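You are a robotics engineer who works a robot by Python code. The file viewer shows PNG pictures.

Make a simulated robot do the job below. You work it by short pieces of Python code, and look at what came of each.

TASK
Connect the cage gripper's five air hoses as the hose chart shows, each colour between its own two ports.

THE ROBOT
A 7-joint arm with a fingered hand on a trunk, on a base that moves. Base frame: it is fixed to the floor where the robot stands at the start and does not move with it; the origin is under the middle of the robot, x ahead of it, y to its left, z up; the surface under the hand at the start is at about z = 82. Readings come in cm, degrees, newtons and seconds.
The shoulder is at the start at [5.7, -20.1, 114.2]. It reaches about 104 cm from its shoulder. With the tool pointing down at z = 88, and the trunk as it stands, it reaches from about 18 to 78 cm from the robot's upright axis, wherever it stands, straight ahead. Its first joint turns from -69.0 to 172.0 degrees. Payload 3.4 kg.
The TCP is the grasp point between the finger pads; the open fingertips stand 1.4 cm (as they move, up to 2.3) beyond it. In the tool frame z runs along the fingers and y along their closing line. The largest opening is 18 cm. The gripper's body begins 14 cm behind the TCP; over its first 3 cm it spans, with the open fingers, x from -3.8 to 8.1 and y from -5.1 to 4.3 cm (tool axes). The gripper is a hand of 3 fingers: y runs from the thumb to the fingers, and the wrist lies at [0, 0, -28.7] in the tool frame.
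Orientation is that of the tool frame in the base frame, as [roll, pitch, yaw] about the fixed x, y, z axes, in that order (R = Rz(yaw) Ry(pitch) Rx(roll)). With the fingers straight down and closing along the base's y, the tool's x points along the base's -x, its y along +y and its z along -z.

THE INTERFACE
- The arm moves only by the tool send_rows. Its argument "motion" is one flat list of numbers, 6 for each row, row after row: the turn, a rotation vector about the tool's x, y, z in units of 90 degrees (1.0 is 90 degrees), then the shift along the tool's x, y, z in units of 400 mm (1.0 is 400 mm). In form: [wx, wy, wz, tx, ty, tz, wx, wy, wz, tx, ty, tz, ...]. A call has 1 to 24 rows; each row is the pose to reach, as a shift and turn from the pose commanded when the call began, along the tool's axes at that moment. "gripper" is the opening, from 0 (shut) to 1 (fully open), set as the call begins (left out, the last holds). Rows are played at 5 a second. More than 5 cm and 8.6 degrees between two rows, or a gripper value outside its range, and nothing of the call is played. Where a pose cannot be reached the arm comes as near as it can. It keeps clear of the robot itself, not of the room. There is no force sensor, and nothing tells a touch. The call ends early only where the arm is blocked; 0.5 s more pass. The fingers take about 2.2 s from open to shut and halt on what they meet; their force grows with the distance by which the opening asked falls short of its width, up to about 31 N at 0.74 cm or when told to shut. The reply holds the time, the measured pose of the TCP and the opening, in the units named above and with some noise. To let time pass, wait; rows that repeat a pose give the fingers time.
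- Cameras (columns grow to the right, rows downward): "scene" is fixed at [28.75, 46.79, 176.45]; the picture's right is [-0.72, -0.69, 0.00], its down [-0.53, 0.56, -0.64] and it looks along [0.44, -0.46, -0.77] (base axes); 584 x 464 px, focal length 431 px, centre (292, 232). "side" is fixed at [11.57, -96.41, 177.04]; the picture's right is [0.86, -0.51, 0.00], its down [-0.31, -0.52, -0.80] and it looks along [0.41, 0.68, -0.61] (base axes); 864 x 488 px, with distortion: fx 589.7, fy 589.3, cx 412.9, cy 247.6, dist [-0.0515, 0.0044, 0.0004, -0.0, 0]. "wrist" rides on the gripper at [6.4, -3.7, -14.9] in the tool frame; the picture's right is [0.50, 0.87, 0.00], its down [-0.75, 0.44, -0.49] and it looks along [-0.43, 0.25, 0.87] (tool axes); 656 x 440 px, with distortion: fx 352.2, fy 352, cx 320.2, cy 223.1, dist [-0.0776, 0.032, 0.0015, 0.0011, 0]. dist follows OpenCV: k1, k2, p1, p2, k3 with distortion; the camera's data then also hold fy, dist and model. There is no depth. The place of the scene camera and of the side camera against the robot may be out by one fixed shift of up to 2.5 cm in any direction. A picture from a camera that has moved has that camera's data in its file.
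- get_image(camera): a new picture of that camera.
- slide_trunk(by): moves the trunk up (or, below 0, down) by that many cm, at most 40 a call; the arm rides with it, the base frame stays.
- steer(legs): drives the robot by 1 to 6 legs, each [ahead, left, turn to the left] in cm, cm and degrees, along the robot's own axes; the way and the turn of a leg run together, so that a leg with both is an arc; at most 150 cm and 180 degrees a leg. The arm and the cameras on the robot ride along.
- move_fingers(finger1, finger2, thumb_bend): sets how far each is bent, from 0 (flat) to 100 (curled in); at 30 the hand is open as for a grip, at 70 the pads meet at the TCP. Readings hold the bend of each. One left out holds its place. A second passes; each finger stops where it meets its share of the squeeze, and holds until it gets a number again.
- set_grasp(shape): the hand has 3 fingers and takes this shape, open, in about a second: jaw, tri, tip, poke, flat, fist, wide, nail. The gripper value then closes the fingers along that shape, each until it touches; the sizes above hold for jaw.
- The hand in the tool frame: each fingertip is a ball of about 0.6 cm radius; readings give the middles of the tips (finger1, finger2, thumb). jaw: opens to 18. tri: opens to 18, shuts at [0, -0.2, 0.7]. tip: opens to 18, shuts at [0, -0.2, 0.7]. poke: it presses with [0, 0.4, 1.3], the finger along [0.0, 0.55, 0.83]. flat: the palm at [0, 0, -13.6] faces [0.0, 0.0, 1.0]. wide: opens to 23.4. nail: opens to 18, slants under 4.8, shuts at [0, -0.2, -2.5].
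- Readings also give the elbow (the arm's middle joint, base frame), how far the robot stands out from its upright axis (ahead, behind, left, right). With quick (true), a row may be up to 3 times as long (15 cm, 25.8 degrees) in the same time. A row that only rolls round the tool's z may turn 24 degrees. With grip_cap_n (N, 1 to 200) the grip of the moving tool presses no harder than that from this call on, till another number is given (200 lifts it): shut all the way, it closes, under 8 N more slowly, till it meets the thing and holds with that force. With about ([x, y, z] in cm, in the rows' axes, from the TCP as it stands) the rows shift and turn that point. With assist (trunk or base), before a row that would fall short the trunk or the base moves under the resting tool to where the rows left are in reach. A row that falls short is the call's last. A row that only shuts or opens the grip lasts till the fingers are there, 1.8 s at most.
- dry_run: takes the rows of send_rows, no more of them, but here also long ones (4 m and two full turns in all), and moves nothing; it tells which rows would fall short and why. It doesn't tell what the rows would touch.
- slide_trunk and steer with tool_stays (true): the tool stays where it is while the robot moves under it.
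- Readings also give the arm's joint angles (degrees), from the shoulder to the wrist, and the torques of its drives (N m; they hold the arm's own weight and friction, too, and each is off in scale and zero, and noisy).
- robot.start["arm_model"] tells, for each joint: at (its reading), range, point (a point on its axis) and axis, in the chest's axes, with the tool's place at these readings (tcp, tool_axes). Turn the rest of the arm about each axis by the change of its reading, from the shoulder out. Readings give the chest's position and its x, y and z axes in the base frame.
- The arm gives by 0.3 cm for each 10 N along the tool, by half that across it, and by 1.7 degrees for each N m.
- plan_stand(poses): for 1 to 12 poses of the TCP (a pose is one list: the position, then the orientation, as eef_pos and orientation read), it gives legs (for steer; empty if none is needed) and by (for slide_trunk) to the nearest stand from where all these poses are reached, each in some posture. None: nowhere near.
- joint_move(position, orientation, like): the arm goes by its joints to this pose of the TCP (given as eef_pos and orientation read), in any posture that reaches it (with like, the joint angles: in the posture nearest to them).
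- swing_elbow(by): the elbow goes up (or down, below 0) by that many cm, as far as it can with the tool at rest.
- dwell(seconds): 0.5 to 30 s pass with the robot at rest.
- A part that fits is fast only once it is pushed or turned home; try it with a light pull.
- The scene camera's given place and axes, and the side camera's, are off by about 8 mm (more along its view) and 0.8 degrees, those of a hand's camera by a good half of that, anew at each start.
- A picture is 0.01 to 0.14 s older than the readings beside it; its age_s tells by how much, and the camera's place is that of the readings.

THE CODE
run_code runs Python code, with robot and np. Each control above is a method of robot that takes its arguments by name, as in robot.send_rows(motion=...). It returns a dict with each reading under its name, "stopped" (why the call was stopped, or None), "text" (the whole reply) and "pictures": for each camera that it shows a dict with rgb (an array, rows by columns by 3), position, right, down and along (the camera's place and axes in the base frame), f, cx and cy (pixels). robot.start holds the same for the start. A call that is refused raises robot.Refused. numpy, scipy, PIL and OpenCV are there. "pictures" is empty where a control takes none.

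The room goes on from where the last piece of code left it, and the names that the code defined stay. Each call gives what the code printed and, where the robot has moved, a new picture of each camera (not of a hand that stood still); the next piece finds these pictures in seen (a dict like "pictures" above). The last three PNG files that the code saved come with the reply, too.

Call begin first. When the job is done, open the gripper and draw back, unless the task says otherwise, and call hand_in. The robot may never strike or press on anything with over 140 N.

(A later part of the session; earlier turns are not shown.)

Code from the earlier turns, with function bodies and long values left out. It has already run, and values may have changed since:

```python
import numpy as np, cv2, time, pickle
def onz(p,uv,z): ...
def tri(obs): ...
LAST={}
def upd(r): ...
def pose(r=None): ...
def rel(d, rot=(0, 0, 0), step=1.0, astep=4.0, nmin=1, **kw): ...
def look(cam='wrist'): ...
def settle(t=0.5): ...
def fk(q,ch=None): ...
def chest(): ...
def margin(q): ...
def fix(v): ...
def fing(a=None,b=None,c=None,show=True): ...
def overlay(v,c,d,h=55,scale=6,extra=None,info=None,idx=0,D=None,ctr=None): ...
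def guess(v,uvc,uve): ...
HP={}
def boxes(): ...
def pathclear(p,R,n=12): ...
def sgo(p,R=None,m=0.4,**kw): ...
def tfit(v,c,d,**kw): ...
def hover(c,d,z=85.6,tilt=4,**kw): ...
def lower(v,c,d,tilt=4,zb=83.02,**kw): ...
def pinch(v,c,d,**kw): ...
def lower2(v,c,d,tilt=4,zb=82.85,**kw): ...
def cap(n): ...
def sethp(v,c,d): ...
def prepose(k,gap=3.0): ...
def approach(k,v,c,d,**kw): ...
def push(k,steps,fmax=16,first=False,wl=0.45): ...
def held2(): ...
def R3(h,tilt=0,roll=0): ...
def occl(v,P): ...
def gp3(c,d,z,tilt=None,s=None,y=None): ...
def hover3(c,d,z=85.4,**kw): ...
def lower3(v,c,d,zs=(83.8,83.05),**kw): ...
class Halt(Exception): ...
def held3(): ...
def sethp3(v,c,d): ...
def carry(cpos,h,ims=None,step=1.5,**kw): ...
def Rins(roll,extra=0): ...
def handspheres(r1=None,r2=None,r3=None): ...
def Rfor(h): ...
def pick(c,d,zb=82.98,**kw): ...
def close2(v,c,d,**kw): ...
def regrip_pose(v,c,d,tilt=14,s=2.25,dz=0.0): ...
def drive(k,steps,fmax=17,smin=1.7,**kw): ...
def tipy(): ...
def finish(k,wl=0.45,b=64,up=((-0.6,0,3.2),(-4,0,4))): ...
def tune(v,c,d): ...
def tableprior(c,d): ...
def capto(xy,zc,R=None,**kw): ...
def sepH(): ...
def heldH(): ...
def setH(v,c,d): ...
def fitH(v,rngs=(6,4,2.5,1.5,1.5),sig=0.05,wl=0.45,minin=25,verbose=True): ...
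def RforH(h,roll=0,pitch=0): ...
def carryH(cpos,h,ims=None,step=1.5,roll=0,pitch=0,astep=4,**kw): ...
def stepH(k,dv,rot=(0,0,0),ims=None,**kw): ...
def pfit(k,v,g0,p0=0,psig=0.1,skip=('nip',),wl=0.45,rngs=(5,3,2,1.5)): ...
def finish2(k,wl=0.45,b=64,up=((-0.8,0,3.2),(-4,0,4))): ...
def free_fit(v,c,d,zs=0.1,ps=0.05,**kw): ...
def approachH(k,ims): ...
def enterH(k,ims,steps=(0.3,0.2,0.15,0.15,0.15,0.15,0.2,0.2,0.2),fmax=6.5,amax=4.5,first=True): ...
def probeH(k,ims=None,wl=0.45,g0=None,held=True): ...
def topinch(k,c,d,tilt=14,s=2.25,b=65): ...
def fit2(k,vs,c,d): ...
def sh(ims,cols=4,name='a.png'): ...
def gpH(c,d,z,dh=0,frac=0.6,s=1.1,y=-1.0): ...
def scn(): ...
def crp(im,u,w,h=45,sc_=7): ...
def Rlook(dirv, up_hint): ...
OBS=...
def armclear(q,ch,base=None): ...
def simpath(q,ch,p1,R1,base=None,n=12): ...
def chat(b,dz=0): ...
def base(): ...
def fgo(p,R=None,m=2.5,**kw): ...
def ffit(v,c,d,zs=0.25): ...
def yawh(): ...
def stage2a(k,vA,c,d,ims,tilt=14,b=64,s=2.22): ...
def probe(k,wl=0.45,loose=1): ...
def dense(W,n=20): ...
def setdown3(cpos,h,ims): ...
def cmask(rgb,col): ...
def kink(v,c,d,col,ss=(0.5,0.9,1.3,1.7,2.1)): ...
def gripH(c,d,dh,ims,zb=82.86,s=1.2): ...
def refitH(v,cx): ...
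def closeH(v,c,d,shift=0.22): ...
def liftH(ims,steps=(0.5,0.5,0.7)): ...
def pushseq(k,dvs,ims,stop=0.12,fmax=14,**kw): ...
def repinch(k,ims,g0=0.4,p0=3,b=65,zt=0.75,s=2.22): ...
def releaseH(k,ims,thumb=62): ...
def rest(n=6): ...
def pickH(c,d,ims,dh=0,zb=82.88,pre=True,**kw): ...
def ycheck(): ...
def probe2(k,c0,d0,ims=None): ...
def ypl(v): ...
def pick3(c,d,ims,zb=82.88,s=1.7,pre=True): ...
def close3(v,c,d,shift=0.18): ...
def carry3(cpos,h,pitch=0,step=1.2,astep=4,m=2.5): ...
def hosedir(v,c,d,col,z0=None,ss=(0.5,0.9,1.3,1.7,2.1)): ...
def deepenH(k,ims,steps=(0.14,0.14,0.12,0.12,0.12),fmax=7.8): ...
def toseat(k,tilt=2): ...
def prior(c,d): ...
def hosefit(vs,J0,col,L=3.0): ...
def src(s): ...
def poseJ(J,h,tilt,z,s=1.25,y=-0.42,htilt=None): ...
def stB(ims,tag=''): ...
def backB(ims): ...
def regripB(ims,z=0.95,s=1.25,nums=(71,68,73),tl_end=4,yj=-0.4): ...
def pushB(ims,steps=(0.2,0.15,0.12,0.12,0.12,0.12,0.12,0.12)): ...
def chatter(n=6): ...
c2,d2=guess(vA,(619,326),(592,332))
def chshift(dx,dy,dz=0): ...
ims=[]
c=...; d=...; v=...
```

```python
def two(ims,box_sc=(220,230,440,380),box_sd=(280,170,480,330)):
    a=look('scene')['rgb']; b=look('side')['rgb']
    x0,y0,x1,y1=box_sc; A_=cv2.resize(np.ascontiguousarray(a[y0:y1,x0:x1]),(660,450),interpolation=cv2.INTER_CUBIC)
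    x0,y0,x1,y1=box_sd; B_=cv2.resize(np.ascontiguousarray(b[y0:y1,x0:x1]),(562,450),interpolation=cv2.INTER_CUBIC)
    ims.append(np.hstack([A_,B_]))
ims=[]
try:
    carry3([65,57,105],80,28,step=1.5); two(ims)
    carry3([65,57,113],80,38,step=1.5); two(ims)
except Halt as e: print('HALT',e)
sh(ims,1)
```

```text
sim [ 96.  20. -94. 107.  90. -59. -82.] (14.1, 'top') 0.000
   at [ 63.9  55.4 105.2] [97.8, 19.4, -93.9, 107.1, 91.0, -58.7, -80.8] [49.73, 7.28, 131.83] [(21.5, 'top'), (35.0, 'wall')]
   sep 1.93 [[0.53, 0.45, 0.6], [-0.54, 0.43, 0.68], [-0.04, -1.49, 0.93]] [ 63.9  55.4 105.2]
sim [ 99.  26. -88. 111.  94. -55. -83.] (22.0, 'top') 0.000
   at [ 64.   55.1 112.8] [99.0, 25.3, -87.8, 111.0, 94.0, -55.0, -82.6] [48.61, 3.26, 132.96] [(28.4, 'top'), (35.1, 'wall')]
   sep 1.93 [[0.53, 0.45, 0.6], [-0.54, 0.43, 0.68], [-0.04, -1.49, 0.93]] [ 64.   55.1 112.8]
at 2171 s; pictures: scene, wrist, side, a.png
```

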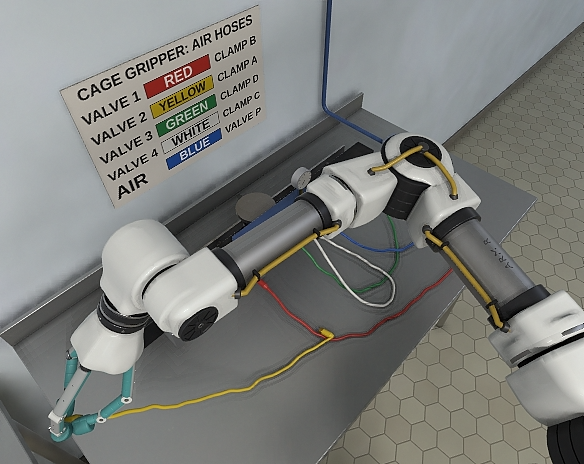

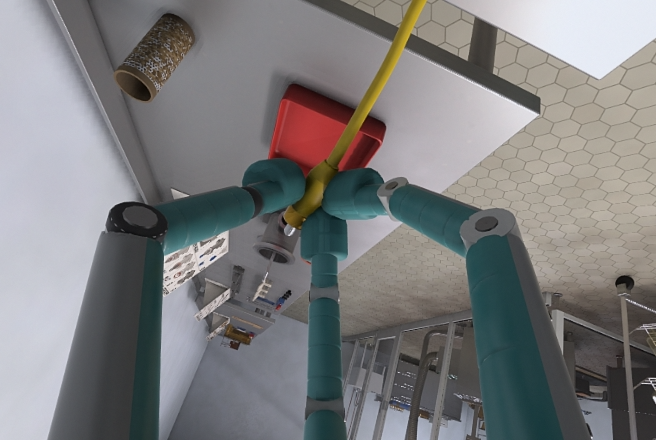

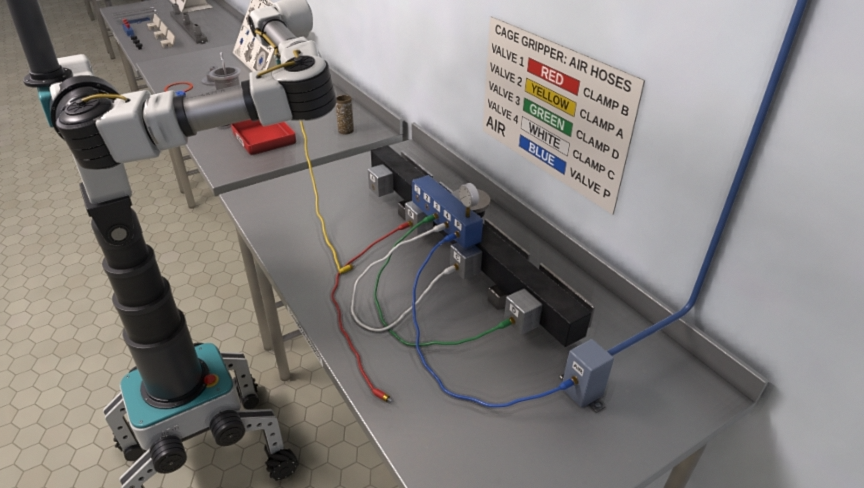

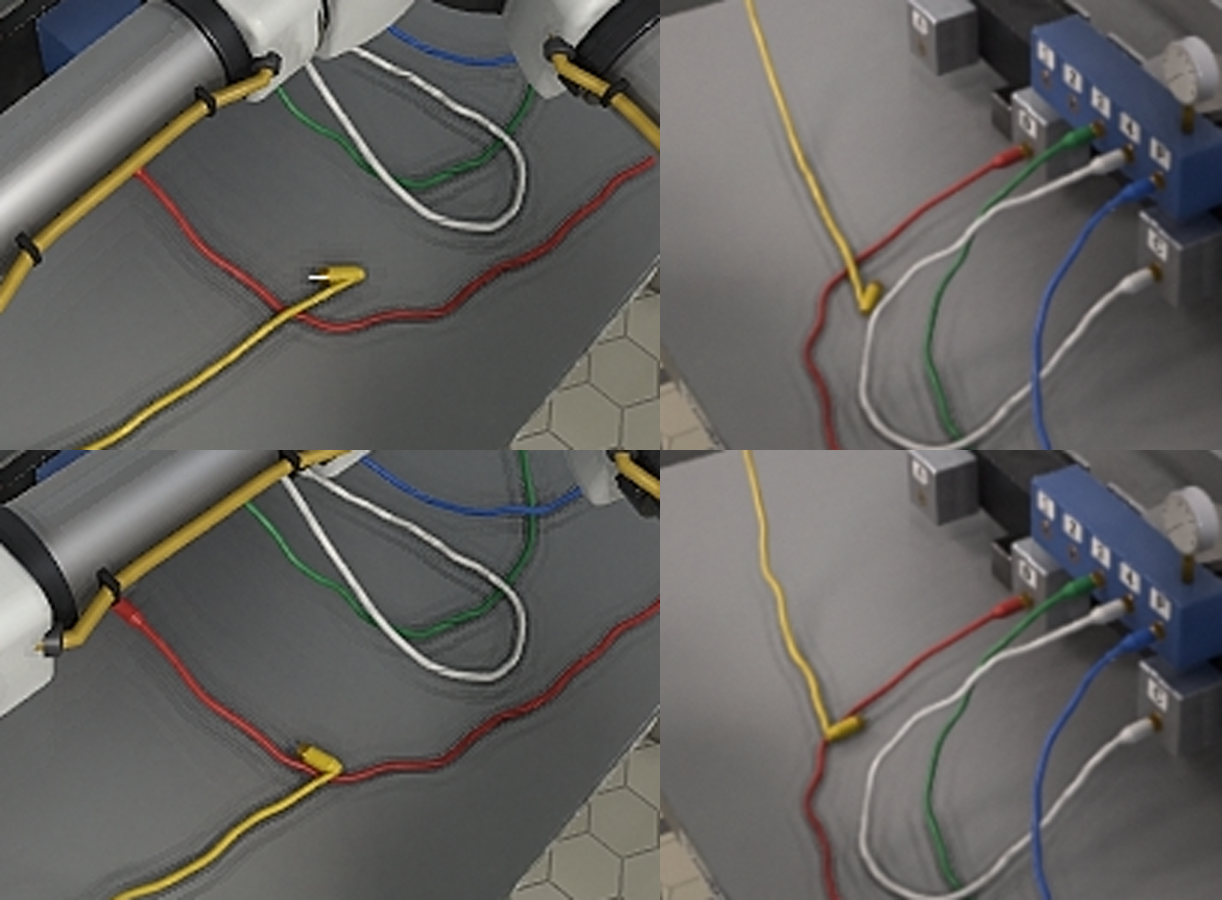

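```python
ims=[]
try:
    carry3([65,57,117],80,42,step=1.2); two(ims)
    carry3([65,57,121],80,46,step=1.2); two(ims)
    carry3([65,57,125],80,50,step=1.2); two(ims)
except Halt as e: print('HALT',e)
sh(ims,1)
```

```text
sim [100.  27. -85. 112.  96. -54. -83.] (28.7, 'top') 0.000
   at [ 63.9  55.3 116.8] [99.5, 26.9, -84.4, 111.8, 95.3, -54.2, -82.7] [47.92, 2.24, 133.32] [(32.0, 'top'), (35.2, 'wall')]
   sep 1.93 [[0.53, 0.45, 0.6], [-0.54, 0.43, 0.68], [-0.04, -1.49, 0.93]] [ 63.9  55.3 116.8]
sim [100.  29. -81. 112.  98. -53. -84.] (32.3, 'top') 0.000
   at [ 63.9  55.3 120.4] [101.4, 28.3, -81.9, 111.8, 98.6, -53.1, -83.5] [47.59, 1.62, 134.3] [(35.3, 'wall'), (35.5, 'top')]
   sep 1.93 [[0.53, 0.45, 0.6], [-0.54, 0.43, 0.68], [-0.04, -1.49, 0.93]] [ 63.9  55.3 120.4]
sim [102.  30. -79. 112. 101. -52. -85.] (35.0, 'wall') 0.000
   at [ 63.9  55.5 124.4] [101.6, 29.8, -78.6, 112.5, 99.1, -51.7, -83.2] [47.23, 0.38, 134.2] [(35.4, 'wall'), (39.1, 'top')]
   sep 1.93 [[0.53, 0.45, 0.6], [-0.54, 0.43, 0.68], [-0.04, -1.49, 0.93]] [ 63.9  55.5 124.4]
at 2178 s; pictures: scene, wrist, side, a.png
```

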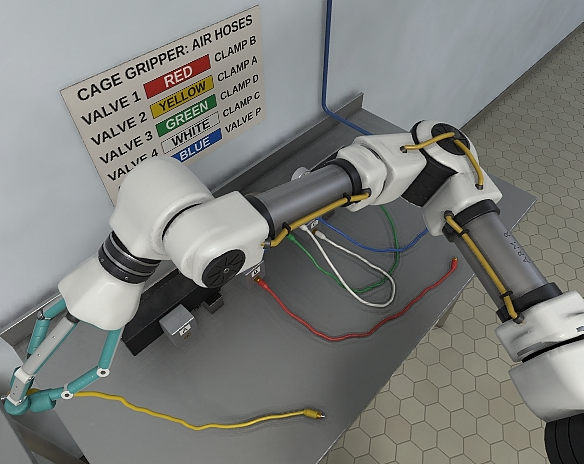

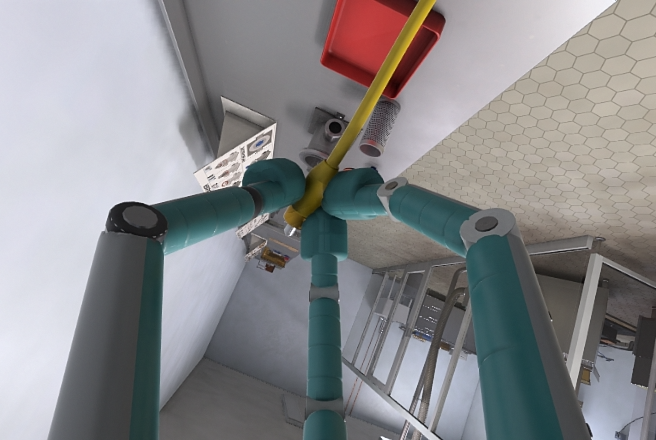

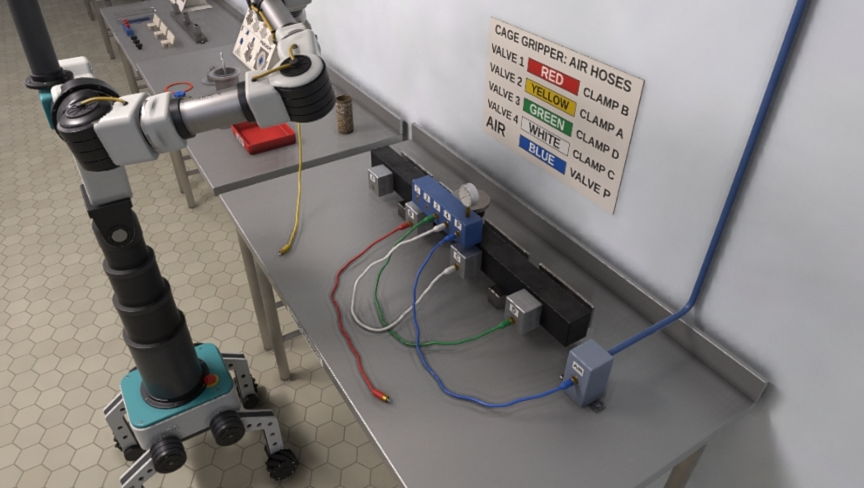

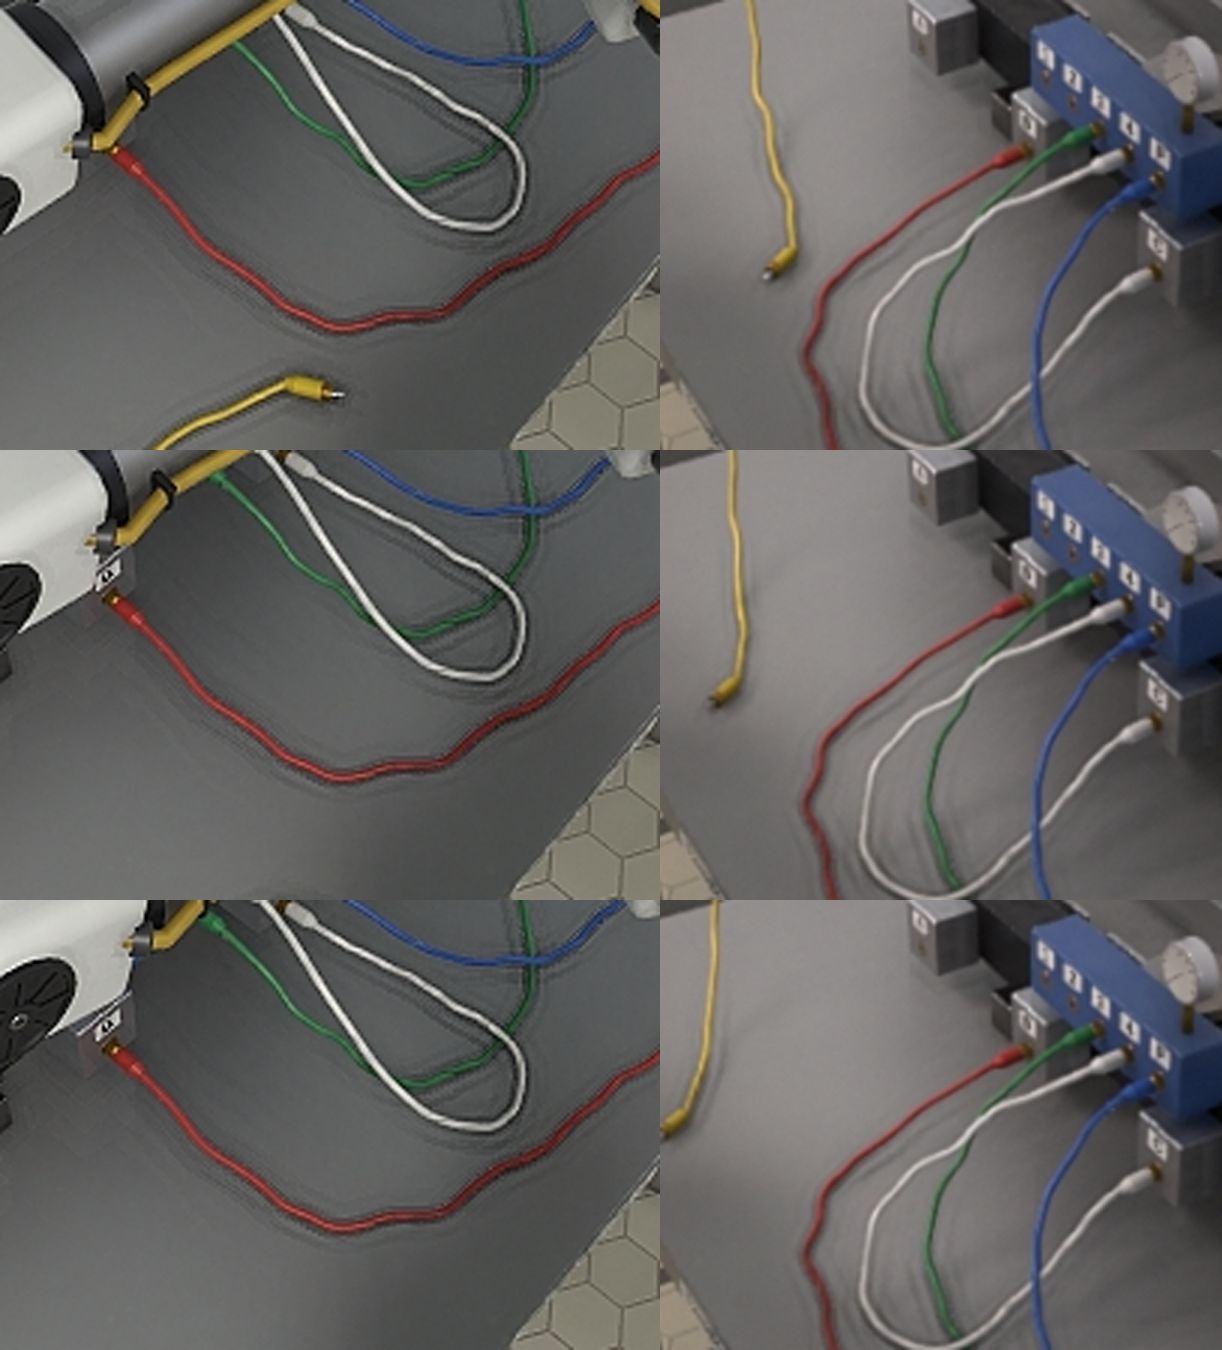

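```python
print(OBS)
def simseq(W,db=(0,0,0)):
    q=np.array(LAST['joint angles']); ch=chest(); ch=(ch[0]+np.array(db),ch[1]); bb=base()+[db[0],db[1],0]
    for cpos,h,pt in W:
        R=RforH(h,0,pt); p=np.array(cpos,float)-R@HP['c']; q,w,e=simpath(q,ch,p,R,bb); P=fk(q,ch)[2]
        dc=min(np.linalg.norm(np.array(a)-[28.75,46.79,176.45]) for a in P)
        print(cpos,h,pt,np.round(q),w,'e %.2f'%e,'minmargin %.0f'%margin(q).min(),'cam %.0f'%dc)
W=[([70,56,135],70,50),([76,56,147],50,50),([78,48,147],-20,40),([66,48,138],-60,35),([52,45,127],-85,30),([46,34,117],-95,30),([47,22,107],-85,30),([55,14,97],-55,20),([64,15,89],-15,10),([66,19,84],15,0)]
simseq(W)
```

```text
{'top': ([38, -70.5, 76], [110, 63, 82]), 'leg': ([44, -67.5, 0], [49.5, -62, 78]), 'bar': ([46, -67, 10], [104, -62, 24]), 'leg2': ([98, -67.5, 0], [104, -62, 78]), 'wall': ([106, -300, 0], [130, 300, 300])}
[70, 56, 135] 70 50 [110.  26. -76. 101. 102. -59. -78.] (31.2, 'wall') e 0.00 minmargin 43 cam 42
[76, 56, 147] 50 50 [123.  16. -78.  84.  98. -66. -62.] (27.2, 'wall') e 0.00 minmargin 39 cam 34
[78, 48, 147] -20 40 [136. -14. -97.  48.  94. -99. -13.] (25.7, 'wall') e 0.00 minmargin 9 cam 27
[66, 48, 138] -60 35 [ 138.  -23. -107.   48.  114. -115.   29.] (26.5, 'wall') e 0.33 minmargin 0 cam 25
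[52, 45, 127] -85 30 [ 143.  -12. -107.   81.  138. -106.   73.] (35.4, 'wall') e 0.00 minmargin 9 cam 24
[46, 34, 117] -95 30 [ 146.    1. -114.  112.  141.  -89.   89.] (33.1, 'top') e 0.00 minmargin 23 cam 30
[47, 22, 107] -85 30 [ 143.   11. -127.  135.  120.  -74.   88.] (23.1, 'top') e 0.00 minmargin 9 cam 39
[55, 14, 97] -55 20 [ 134.   32. -147.  141.   80.  -62.   63.] (14.0, 'top') e 0.00 minmargin 0 cam 56
[64, 15, 89] -15 10 [ 122.   39. -147.  125.   77.  -48.    8.] (6.6, 'top') e 0.00 minmargin 0 cam 56
[66, 19, 84] 15 0 [ 112.   32. -141.  110.   96.  -48.  -37.] (2.0, 'top') e 0.00 minmargin 6 cam 56
at 2178 s; pictures: none, as the robot has not moved
```

```python
W=[([70,56,135],70,50),([77,55,146],50,50),([77,53,143],30,40),([66,51,136],20,30),([54,47,126],0,25),([49,36,116],-25,25),([49,24,106],-45,25),([56,15,96],-40,15),([64,15,88],-10,8),([66,19,84],15,0)]
for db in [(0,0,0),(-4,-8,0)]:
    print(db); simseq(W,db)
```

```text
(0, 0, 0)
[70, 56, 135] 70 50 [110.  26. -76. 101. 102. -59. -78.] (31.2, 'wall') e 0.00 minmargin 43 cam 42
[77, 55, 146] 50 50 [122.  17. -79.  85.  97. -66. -63.] (26.2, 'wall') e 0.00 minmargin 40 cam 36
[77, 53, 143] 30 40 [128.  10. -86.  81.  96. -77. -43.] (26.3, 'wall') e 0.00 minmargin 33 cam 33
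[66, 51, 136] 20 30 [132.  13. -87.  99. 103. -84. -21.] (27.8, 'wall') e 0.00 minmargin 31 cam 27
[54, 47, 126] 0 25 [136.  14. -90. 121. 110. -85.  16.] (38.3, 'wall') e 0.00 minmargin 23 cam 27
[49, 36, 116] -25 25 [138.  18. -99. 139. 109. -82.  49.] (32.6, 'top') e 0.00 minmargin 5 cam 35
[49, 24, 106] -45 25 [ 170.  -14. -143.  144.  130.  -27.   42.] (22.7, 'top') e 1.32 minmargin 0 cam 24
[56, 15, 96] -40 15 [  68.   54.  -74.  141.   66. -106.   31.] (13.3, 'top') e 0.93 minmargin 3 cam 56
[64, 15, 88] -10 8 [ 65.  54. -78. 122.  65. -89. -13.] (5.7, 'top') e 0.00 minmargin 22 cam 56
[66, 19, 84] 15 0 [ 67.  45. -81. 110.  71. -88. -41.] (2.0, 'top') e 0.00 minmargin 27 cam 56
(-4, -8, 0)
[70, 56, 135] 70 50 [110.  13. -77.  86. 101. -58. -81.] (31.2, 'wall') e 0.00 minmargin 36 cam 42
[77, 55, 146] 50 50 [122.   2. -80.  65.  97. -65. -69.] (26.2, 'wall') e 0.00 minmargin 25 cam 36
[77, 53, 143] 30 40 [127.  -6. -86.  58.  96. -76. -51.] (26.3, 'wall') e 0.00 minmargin 17 cam 33
[66, 51, 136] 20 30 [130.  -0. -88.  81. 101. -84. -26.] (27.8, 'wall') e 0.00 minmargin 23 cam 27
[54, 47, 126] 0 25 [134.   2. -92. 105. 107. -85.  12.] (38.3, 'wall') e 0.00 minmargin 25 cam 27
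[49, 36, 116] -25 25 [ 135.    7. -100.  124.  108.  -82.   46.] (32.6, 'top') e 0.00 minmargin 20 cam 35
[49, 24, 106] -45 25 [ 131.   14. -115.  135.   99.  -78.   66.] (22.6, 'top') e 0.00 minmargin 9 cam 47
[56, 15, 96] -40 15 [ 121.   31. -130.  131.   83.  -67.   46.] (13.3, 'top') e 0.00 minmargin 13 cam 61
[64, 15, 88] -10 8 [ 111.   32. -133.  114.   84.  -54.    1.] (5.7, 'top') e 0.00 minmargin 14 cam 61
[66, 19, 84] 15 0 [ 103.   25. -128.   99.   97.  -56.  -36.] (2.0, 'top') e 0.00 minmargin 19 cam 61
at 2178 s; pictures: none, as the robot has not moved
```

```python
ims=[]
try:
    carry3([70,56,133],70,50,step=1.2)
    upd(robot.steer(legs=[[-4,-8,0]],tool_stays=True)); print(base(),pose()[0],LAST['stopped'],sepH())
    carry3([75,56,140],58,50,step=1.0); two(ims,(0,230,340,464),(200,80,450,280))
    carry3([78,56,145],48,48,step=1.0); two(ims,(0,230,340,464),(200,80,450,280))
except Halt as e: print('HALT',e)
sh(ims,1)
```

```text
sim [109.  27. -77. 104. 100. -57. -77.] (31.2, 'wall') 0.000
   at [ 68.6  54.6 132.5] [108.4, 26.8, -77.0, 104.0, 99.6, -56.9, -76.1] [46.43, 2.49, 139.18] [(31.5, 'wall'), (44.3, 'top')]
   sep 1.93 [[0.53, 0.45, 0.6], [-0.54, 0.43, 0.68], [-0.04, -1.49, 0.93]] [ 68.6  54.6 132.5]
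[ 5.92 29.17  0.2 ] [ 68.65  54.49 132.56] None 1.885
sim [115.   7. -79.  76.  97. -60. -72.] (27.5, 'wall') 0.000
   at [ 73.4  54.8 139.5] [116.0, 7.2, -79.4, 76.0, 96.5, -60.1, -71.3] [43.35, 6.93, 144.06] [(27.7, 'wall'), (46.4, 'top')]
   sep 1.89 [[0.46, 0.36, 0.67], [-0.54, 0.43, 0.68], [-0.04, -1.49, 0.93]] [ 73.4  54.8 139.5]
sim [122.  -1. -80.  60.  97. -67. -69.] (25.3, 'wall') 0.000
   at [ 76.2  55.3 144.3] [121.6, -2.0, -79.3, 59.3, 96.2, -67.3, -68.9] [41.54, 13.17, 147.37] [(25.6, 'wall'), (47.0, 'top')]
   sep 1.89 [[0.46, 0.36, 0.67], [-0.54, 0.43, 0.68], [-0.04, -1.49, 0.93]] [ 76.2  55.1 144.2]
at 2191 s; pictures: scene, wrist, side, a.png
```

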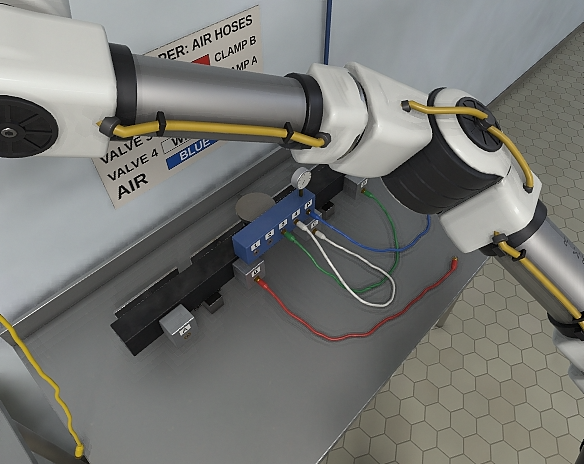

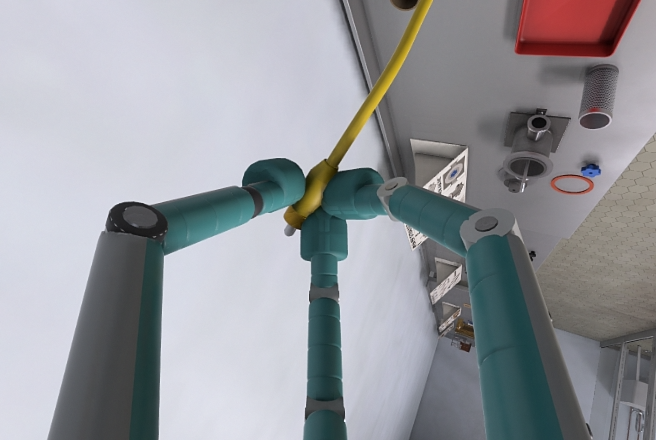

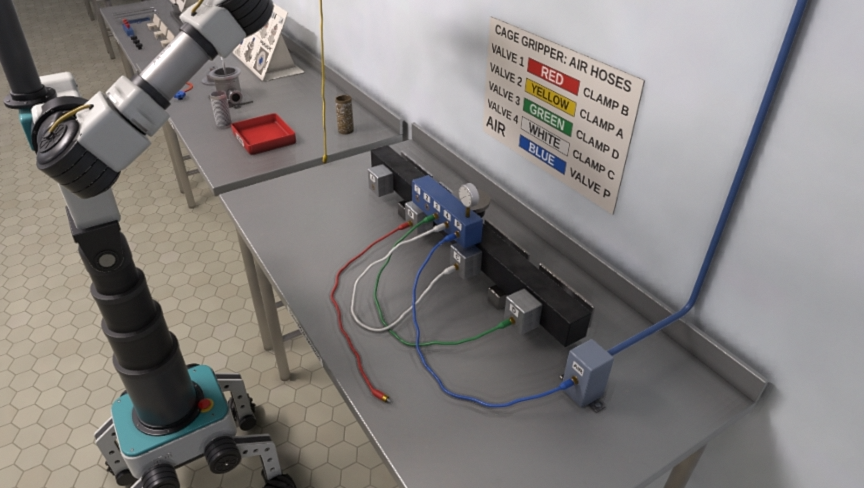

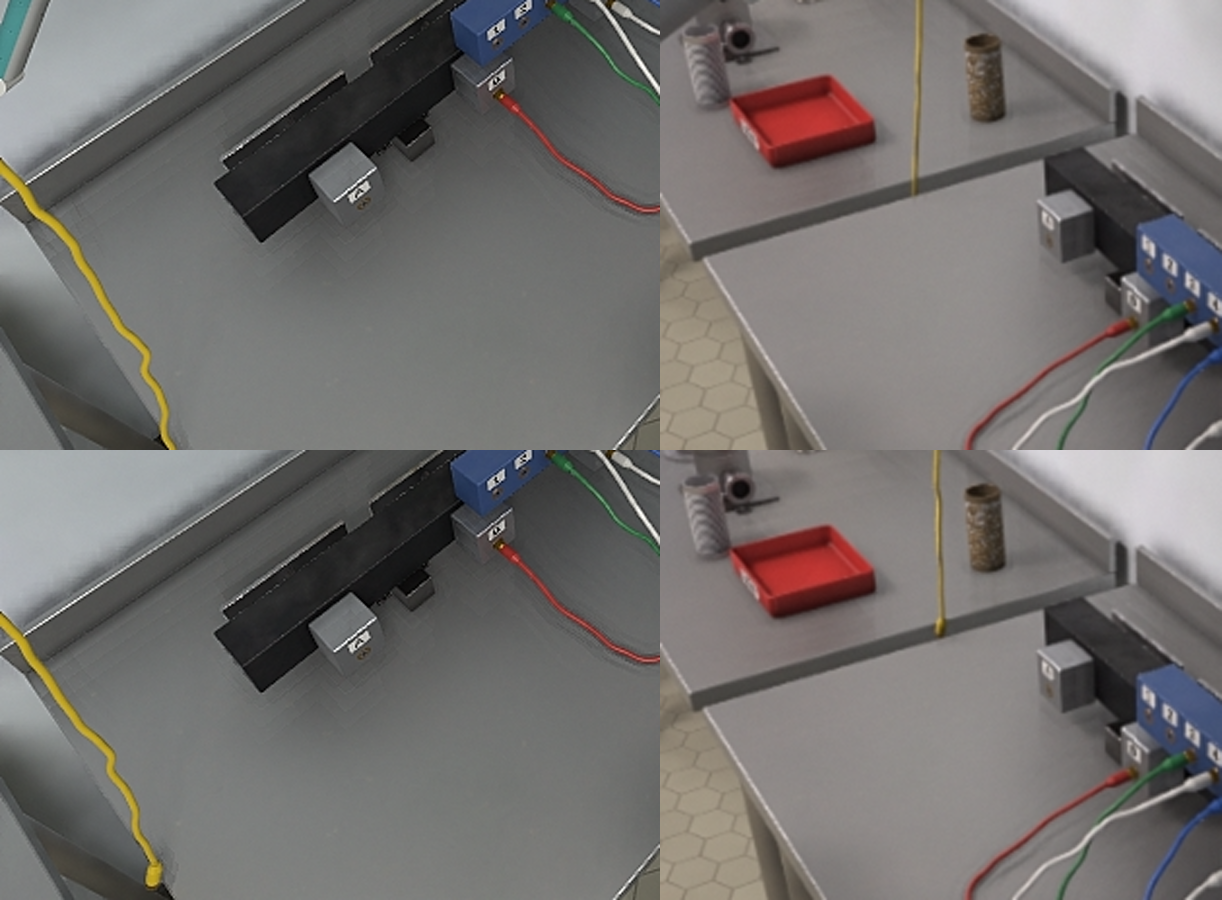

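```python
ims=[]
try:
    carry3([78,58,149],48,48,step=0.6); robot.dwell(seconds=1.5); two(ims,(0,230,340,464),(200,80,450,280))
    carry3([79,53,150.5],40,48,step=0.6); robot.dwell(seconds=2); two(ims,(0,230,340,464),(200,80,450,280))
except Halt as e: print('HALT',e)
sh(ims,1)
```

```text
sim [125. -10. -76.  43.  99. -71. -77.] (25.3, 'wall') 0.000
   at [ 76.3  57.4 148.6] [125.6, -11.5, -76.4, 41.1, 98.7, -71.5, -77.2] [38.76, 19.57, 149.34] [(25.5, 'wall'), (47.1, 'top')]
   sep 1.89 [[0.46, 0.36, 0.67], [-0.54, 0.43, 0.68], [-0.04, -1.49, 0.93]] [ 76.3  57.4 148.6]
sim [127.  -4. -80.  51.  96. -72. -67.] (24.9, 'wall') 0.000
   at [ 77.1  52.4 149.9] [127.2, -4.7, -80.3, 50.9, 96.9, -71.7, -66.2] [38.9, 15.17, 150.6] [(25.3, 'wall'), (47.3, 'top')]
   sep 1.89 [[0.46, 0.36, 0.67], [-0.54, 0.43, 0.68], [-0.04, -1.49, 0.93]] [ 77.   52.4 150. ]
at 2204 s; pictures: scene, wrist, side, a.png
```

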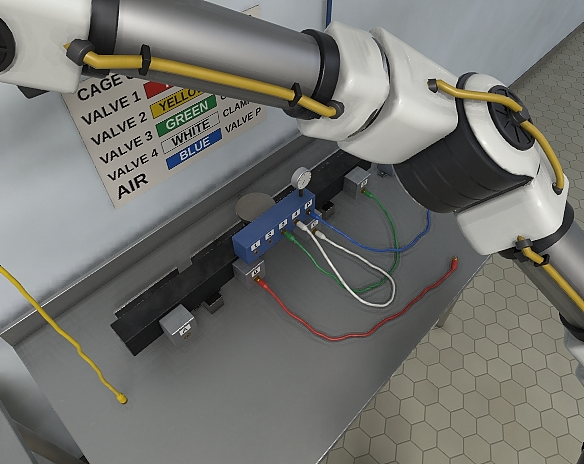

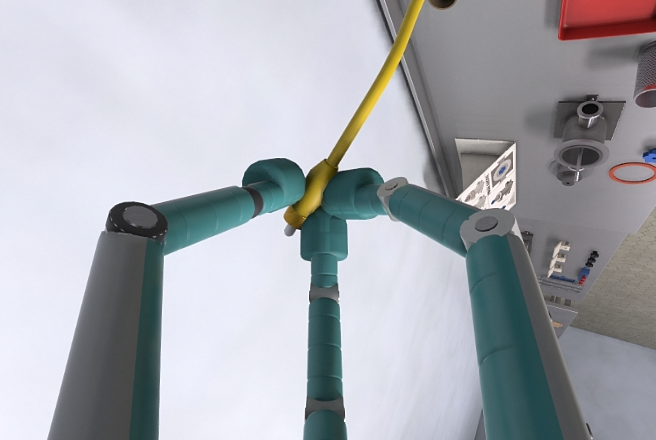

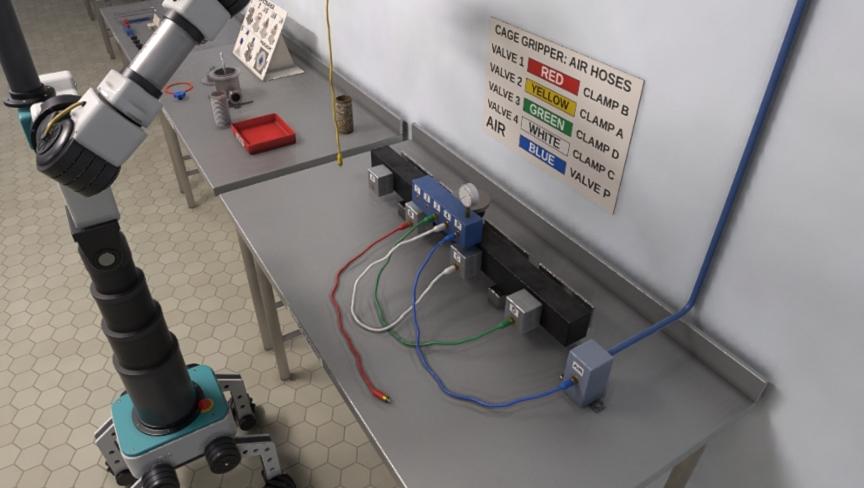

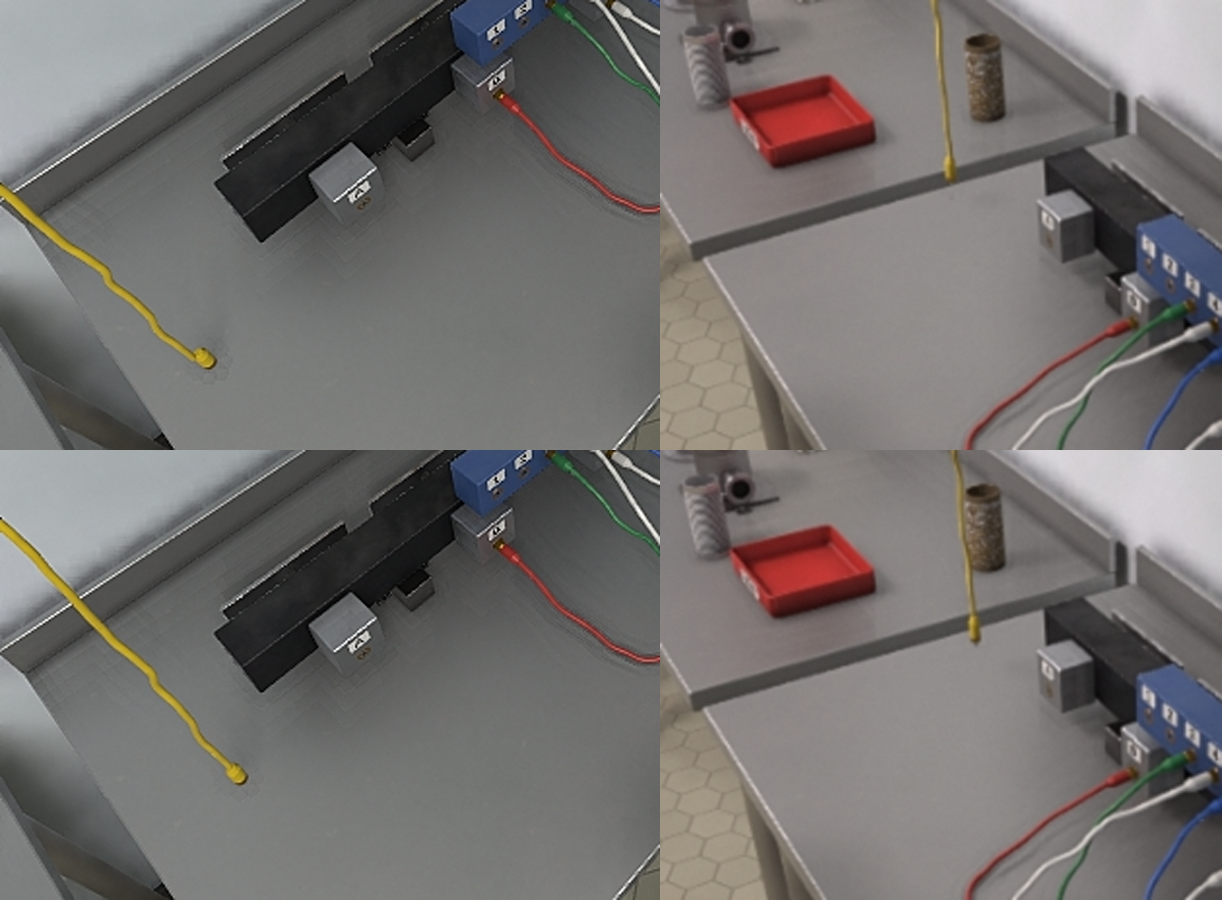

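```python
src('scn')
vs_,vd_=look('scene'),look('side')
print(tri([(vs_,(123,400)),(vd_,(340,163))]))
ims=[]
try:
    carry3([79,50,149.5],35,45,step=0.5); 
    carry3([75,50,146.5],30,42,step=0.7); two(ims,(0,230,340,464),(200,80,450,280))
    carry3([68,49,140],25,36,step=0.9); two(ims,(0,230,340,464),(200,80,450,280))
except Halt as e: print('HALT',e)
sh(ims,1)
```

```text
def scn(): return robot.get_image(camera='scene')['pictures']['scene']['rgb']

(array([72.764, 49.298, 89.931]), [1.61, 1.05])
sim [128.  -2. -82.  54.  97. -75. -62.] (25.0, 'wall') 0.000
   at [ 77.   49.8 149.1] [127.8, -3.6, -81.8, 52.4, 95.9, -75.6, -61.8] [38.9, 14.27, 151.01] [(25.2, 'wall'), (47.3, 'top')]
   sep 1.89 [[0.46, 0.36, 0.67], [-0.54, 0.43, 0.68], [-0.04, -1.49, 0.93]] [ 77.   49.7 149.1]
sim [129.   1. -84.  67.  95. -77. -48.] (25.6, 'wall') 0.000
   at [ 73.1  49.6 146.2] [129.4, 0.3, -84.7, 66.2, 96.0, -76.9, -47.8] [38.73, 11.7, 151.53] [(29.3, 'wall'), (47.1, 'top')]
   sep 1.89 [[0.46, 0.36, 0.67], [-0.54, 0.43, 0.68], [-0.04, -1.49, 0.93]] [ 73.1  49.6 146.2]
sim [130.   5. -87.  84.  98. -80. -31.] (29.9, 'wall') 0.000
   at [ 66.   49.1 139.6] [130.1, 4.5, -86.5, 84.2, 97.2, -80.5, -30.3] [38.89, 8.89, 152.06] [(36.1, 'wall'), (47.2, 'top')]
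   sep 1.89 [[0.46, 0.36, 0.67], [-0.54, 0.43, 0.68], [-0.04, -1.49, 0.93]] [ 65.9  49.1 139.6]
at 2215 s; pictures: scene, wrist, side, a.png
```

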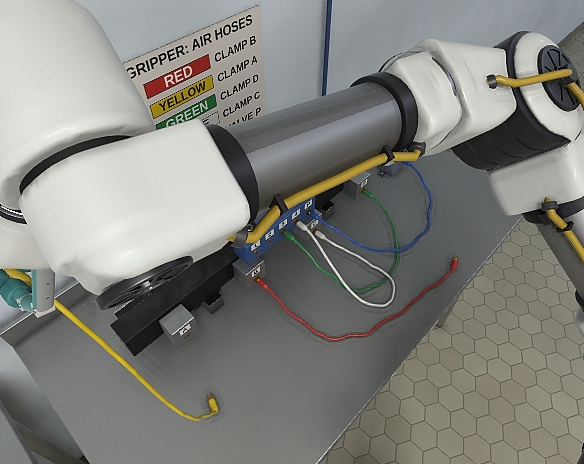

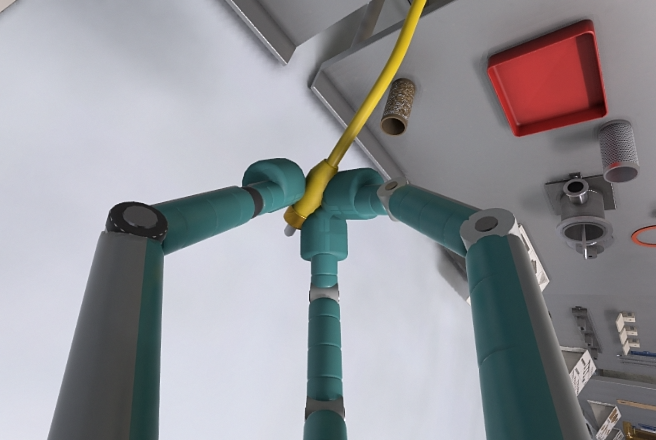

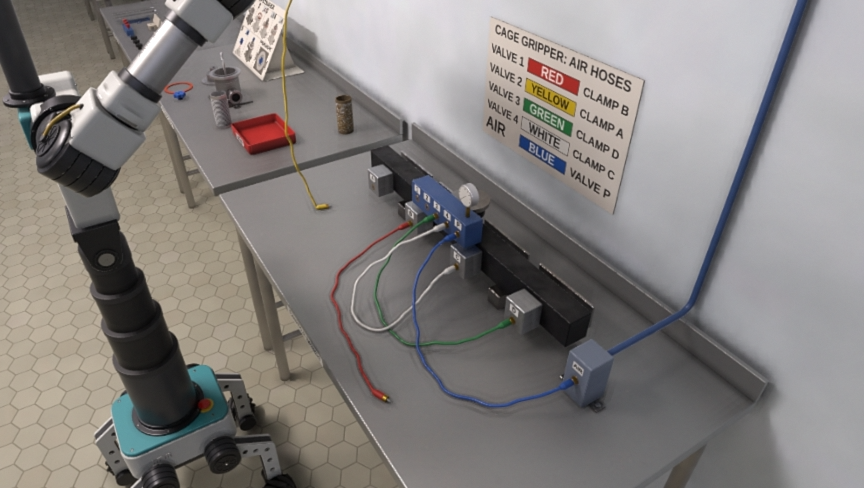

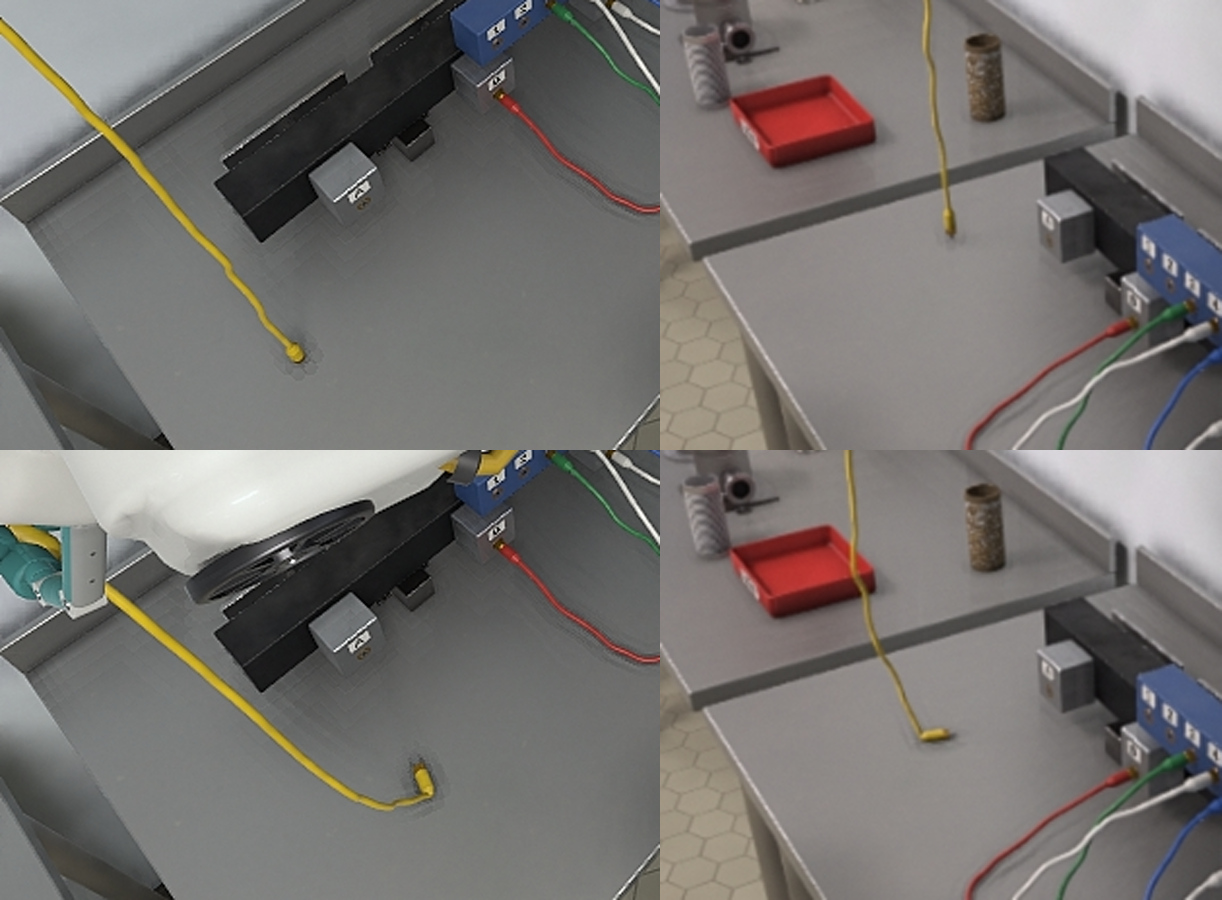

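```python
def ymap(ims=None,col='yellow'):
    v=look('scene'); 
    print('scene Y',np.round(onz(v,(212,403),82.7),1))
ymap()
ims=[]
BX=((60,230,400,464),(200,120,450,320))
try:
    carry3([63,50,132],20,30,step=1.0); two(ims,*BX)
    carry3([57,48,124],5,25,step=1.0); two(ims,*BX)
except Halt as e: print('HALT',e)
sh(ims,1)
```

```text
scene Y [61.9 36.8 82.7]
sim [129.   4. -89.  94.  99. -81. -17.] (36.4, 'wall') 0.000
   at [ 61.   50.1 132.2] [129.1, 3.1, -88.8, 92.7, 99.3, -81.7, -17.7] [38.92, 9.75, 151.12] [(40.6, 'wall'), (47.1, 'top')]
   sep 1.89 [[0.46, 0.36, 0.67], [-0.54, 0.43, 0.68], [-0.04, -1.49, 0.93]] [ 61.   50.1 132.3]
sim [129.   2. -93. 104. 102. -83.   6.] (40.6, 'top') 0.000
   at [ 55.1  48.7 124.2] [128.9, 1.6, -92.2, 103.3, 101.7, -83.2, 7.0] [39.25, 10.63, 151.31] [(40.6, 'top'), (46.2, 'wall')]
   sep 1.89 [[0.46, 0.36, 0.67], [-0.54, 0.43, 0.68], [-0.04, -1.49, 0.93]] [ 55.1  48.7 124.2]
at 2222 s; pictures: scene, wrist, side, a.png
```

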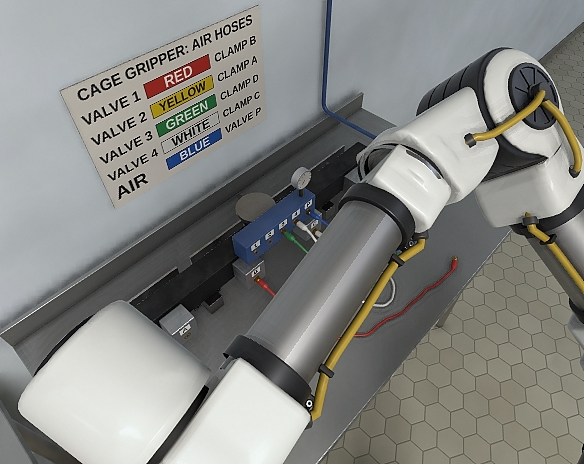

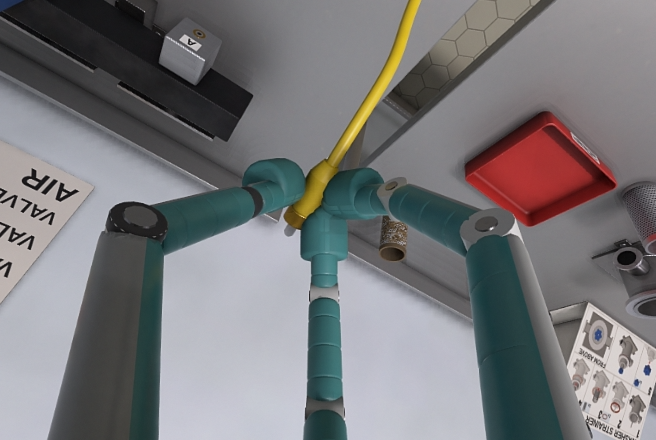

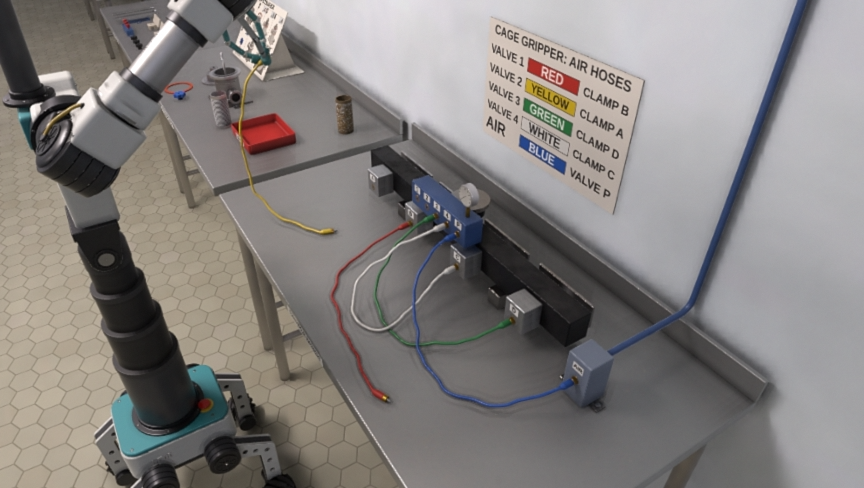

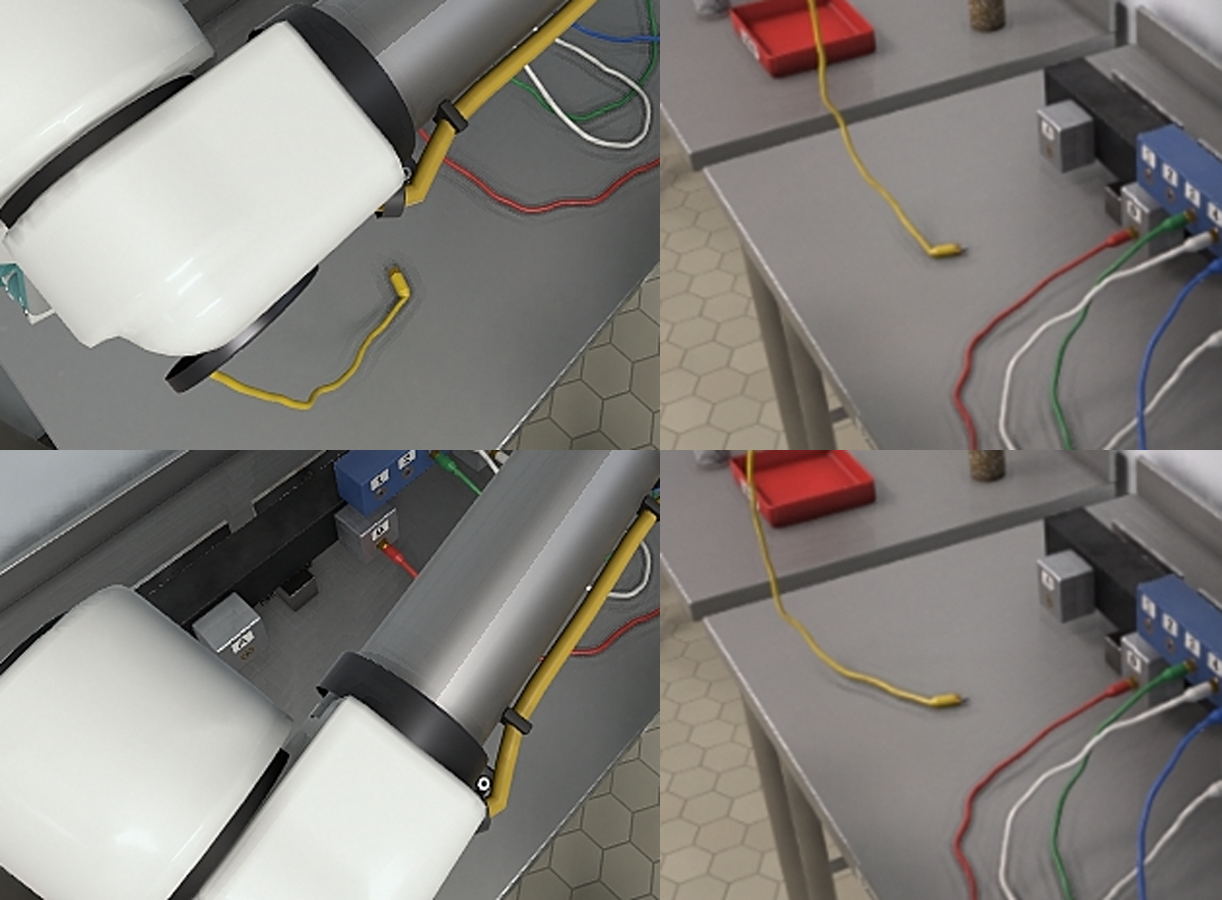

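```python
ims=[]
try:
    carry3([64,51,117],20,25,step=1.0)
    upd(robot.steer(legs=[[4,8,0]],tool_stays=True)); print(base(),pose()[0],LAST['stopped'],sepH()); two(ims,*BX)
    carry3([72,53,107],25,20,step=1.0); two(ims,*BX)
    carry3([79,54,97],22,12,step=1.0); two(ims,*BX)
except Halt as e: print('HALT',e)
sh(ims,1)
```

```text
sim [119.   2. -98.  99.  92. -73. -12.] (33.6, 'top') 0.000
   at [ 62.   51.  117.3] [119.3, 1.7, -97.9, 98.6, 91.5, -73.7, -11.3] [42.85, 10.97, 145.79] [(33.7, 'top'), (38.9, 'wall')]
   sep 1.94 [[0.54, 0.47, 0.7], [-0.54, 0.43, 0.68], [-0.04, -1.49, 0.93]] [ 62.1  51.  117.3]
[ 9.7  36.34  0.4 ] [ 62.    50.74 117.36] None 1.94
sim [ 111.    8. -104.   98.   89.  -68.  -23.] (24.0, 'top') 0.000
   at [ 70.   53.2 107.3] [110.5, 8.1, -103.9, 99.0, 88.5, -68.1, -22.2] [49.17, 14.41, 139.67] [(23.9, 'top'), (30.5, 'wall')]
   sep 1.96 [[0.42, 0.51, 0.55], [-0.54, 0.43, 0.68], [-0.04, -1.49, 0.93]] [ 70.   53.1 107.3]
sim [  99.   -3. -106.   70.   94.  -69.  -39.] (14.5, 'top') 0.000
   at [77.1 53.9 97.7] [98.7, -2.6, -106.0, 71.3, 92.3, -69.5, -37.7] [50.58, 21.69, 131.79] [(14.6, 'top'), (22.6, 'wall')]
   sep 1.96 [[0.42, 0.51, 0.55], [-0.54, 0.43, 0.68], [-0.04, -1.49, 0.93]] [77.  53.9 97.7]
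at 2236 s; pictures: scene, wrist, side, a.png
```

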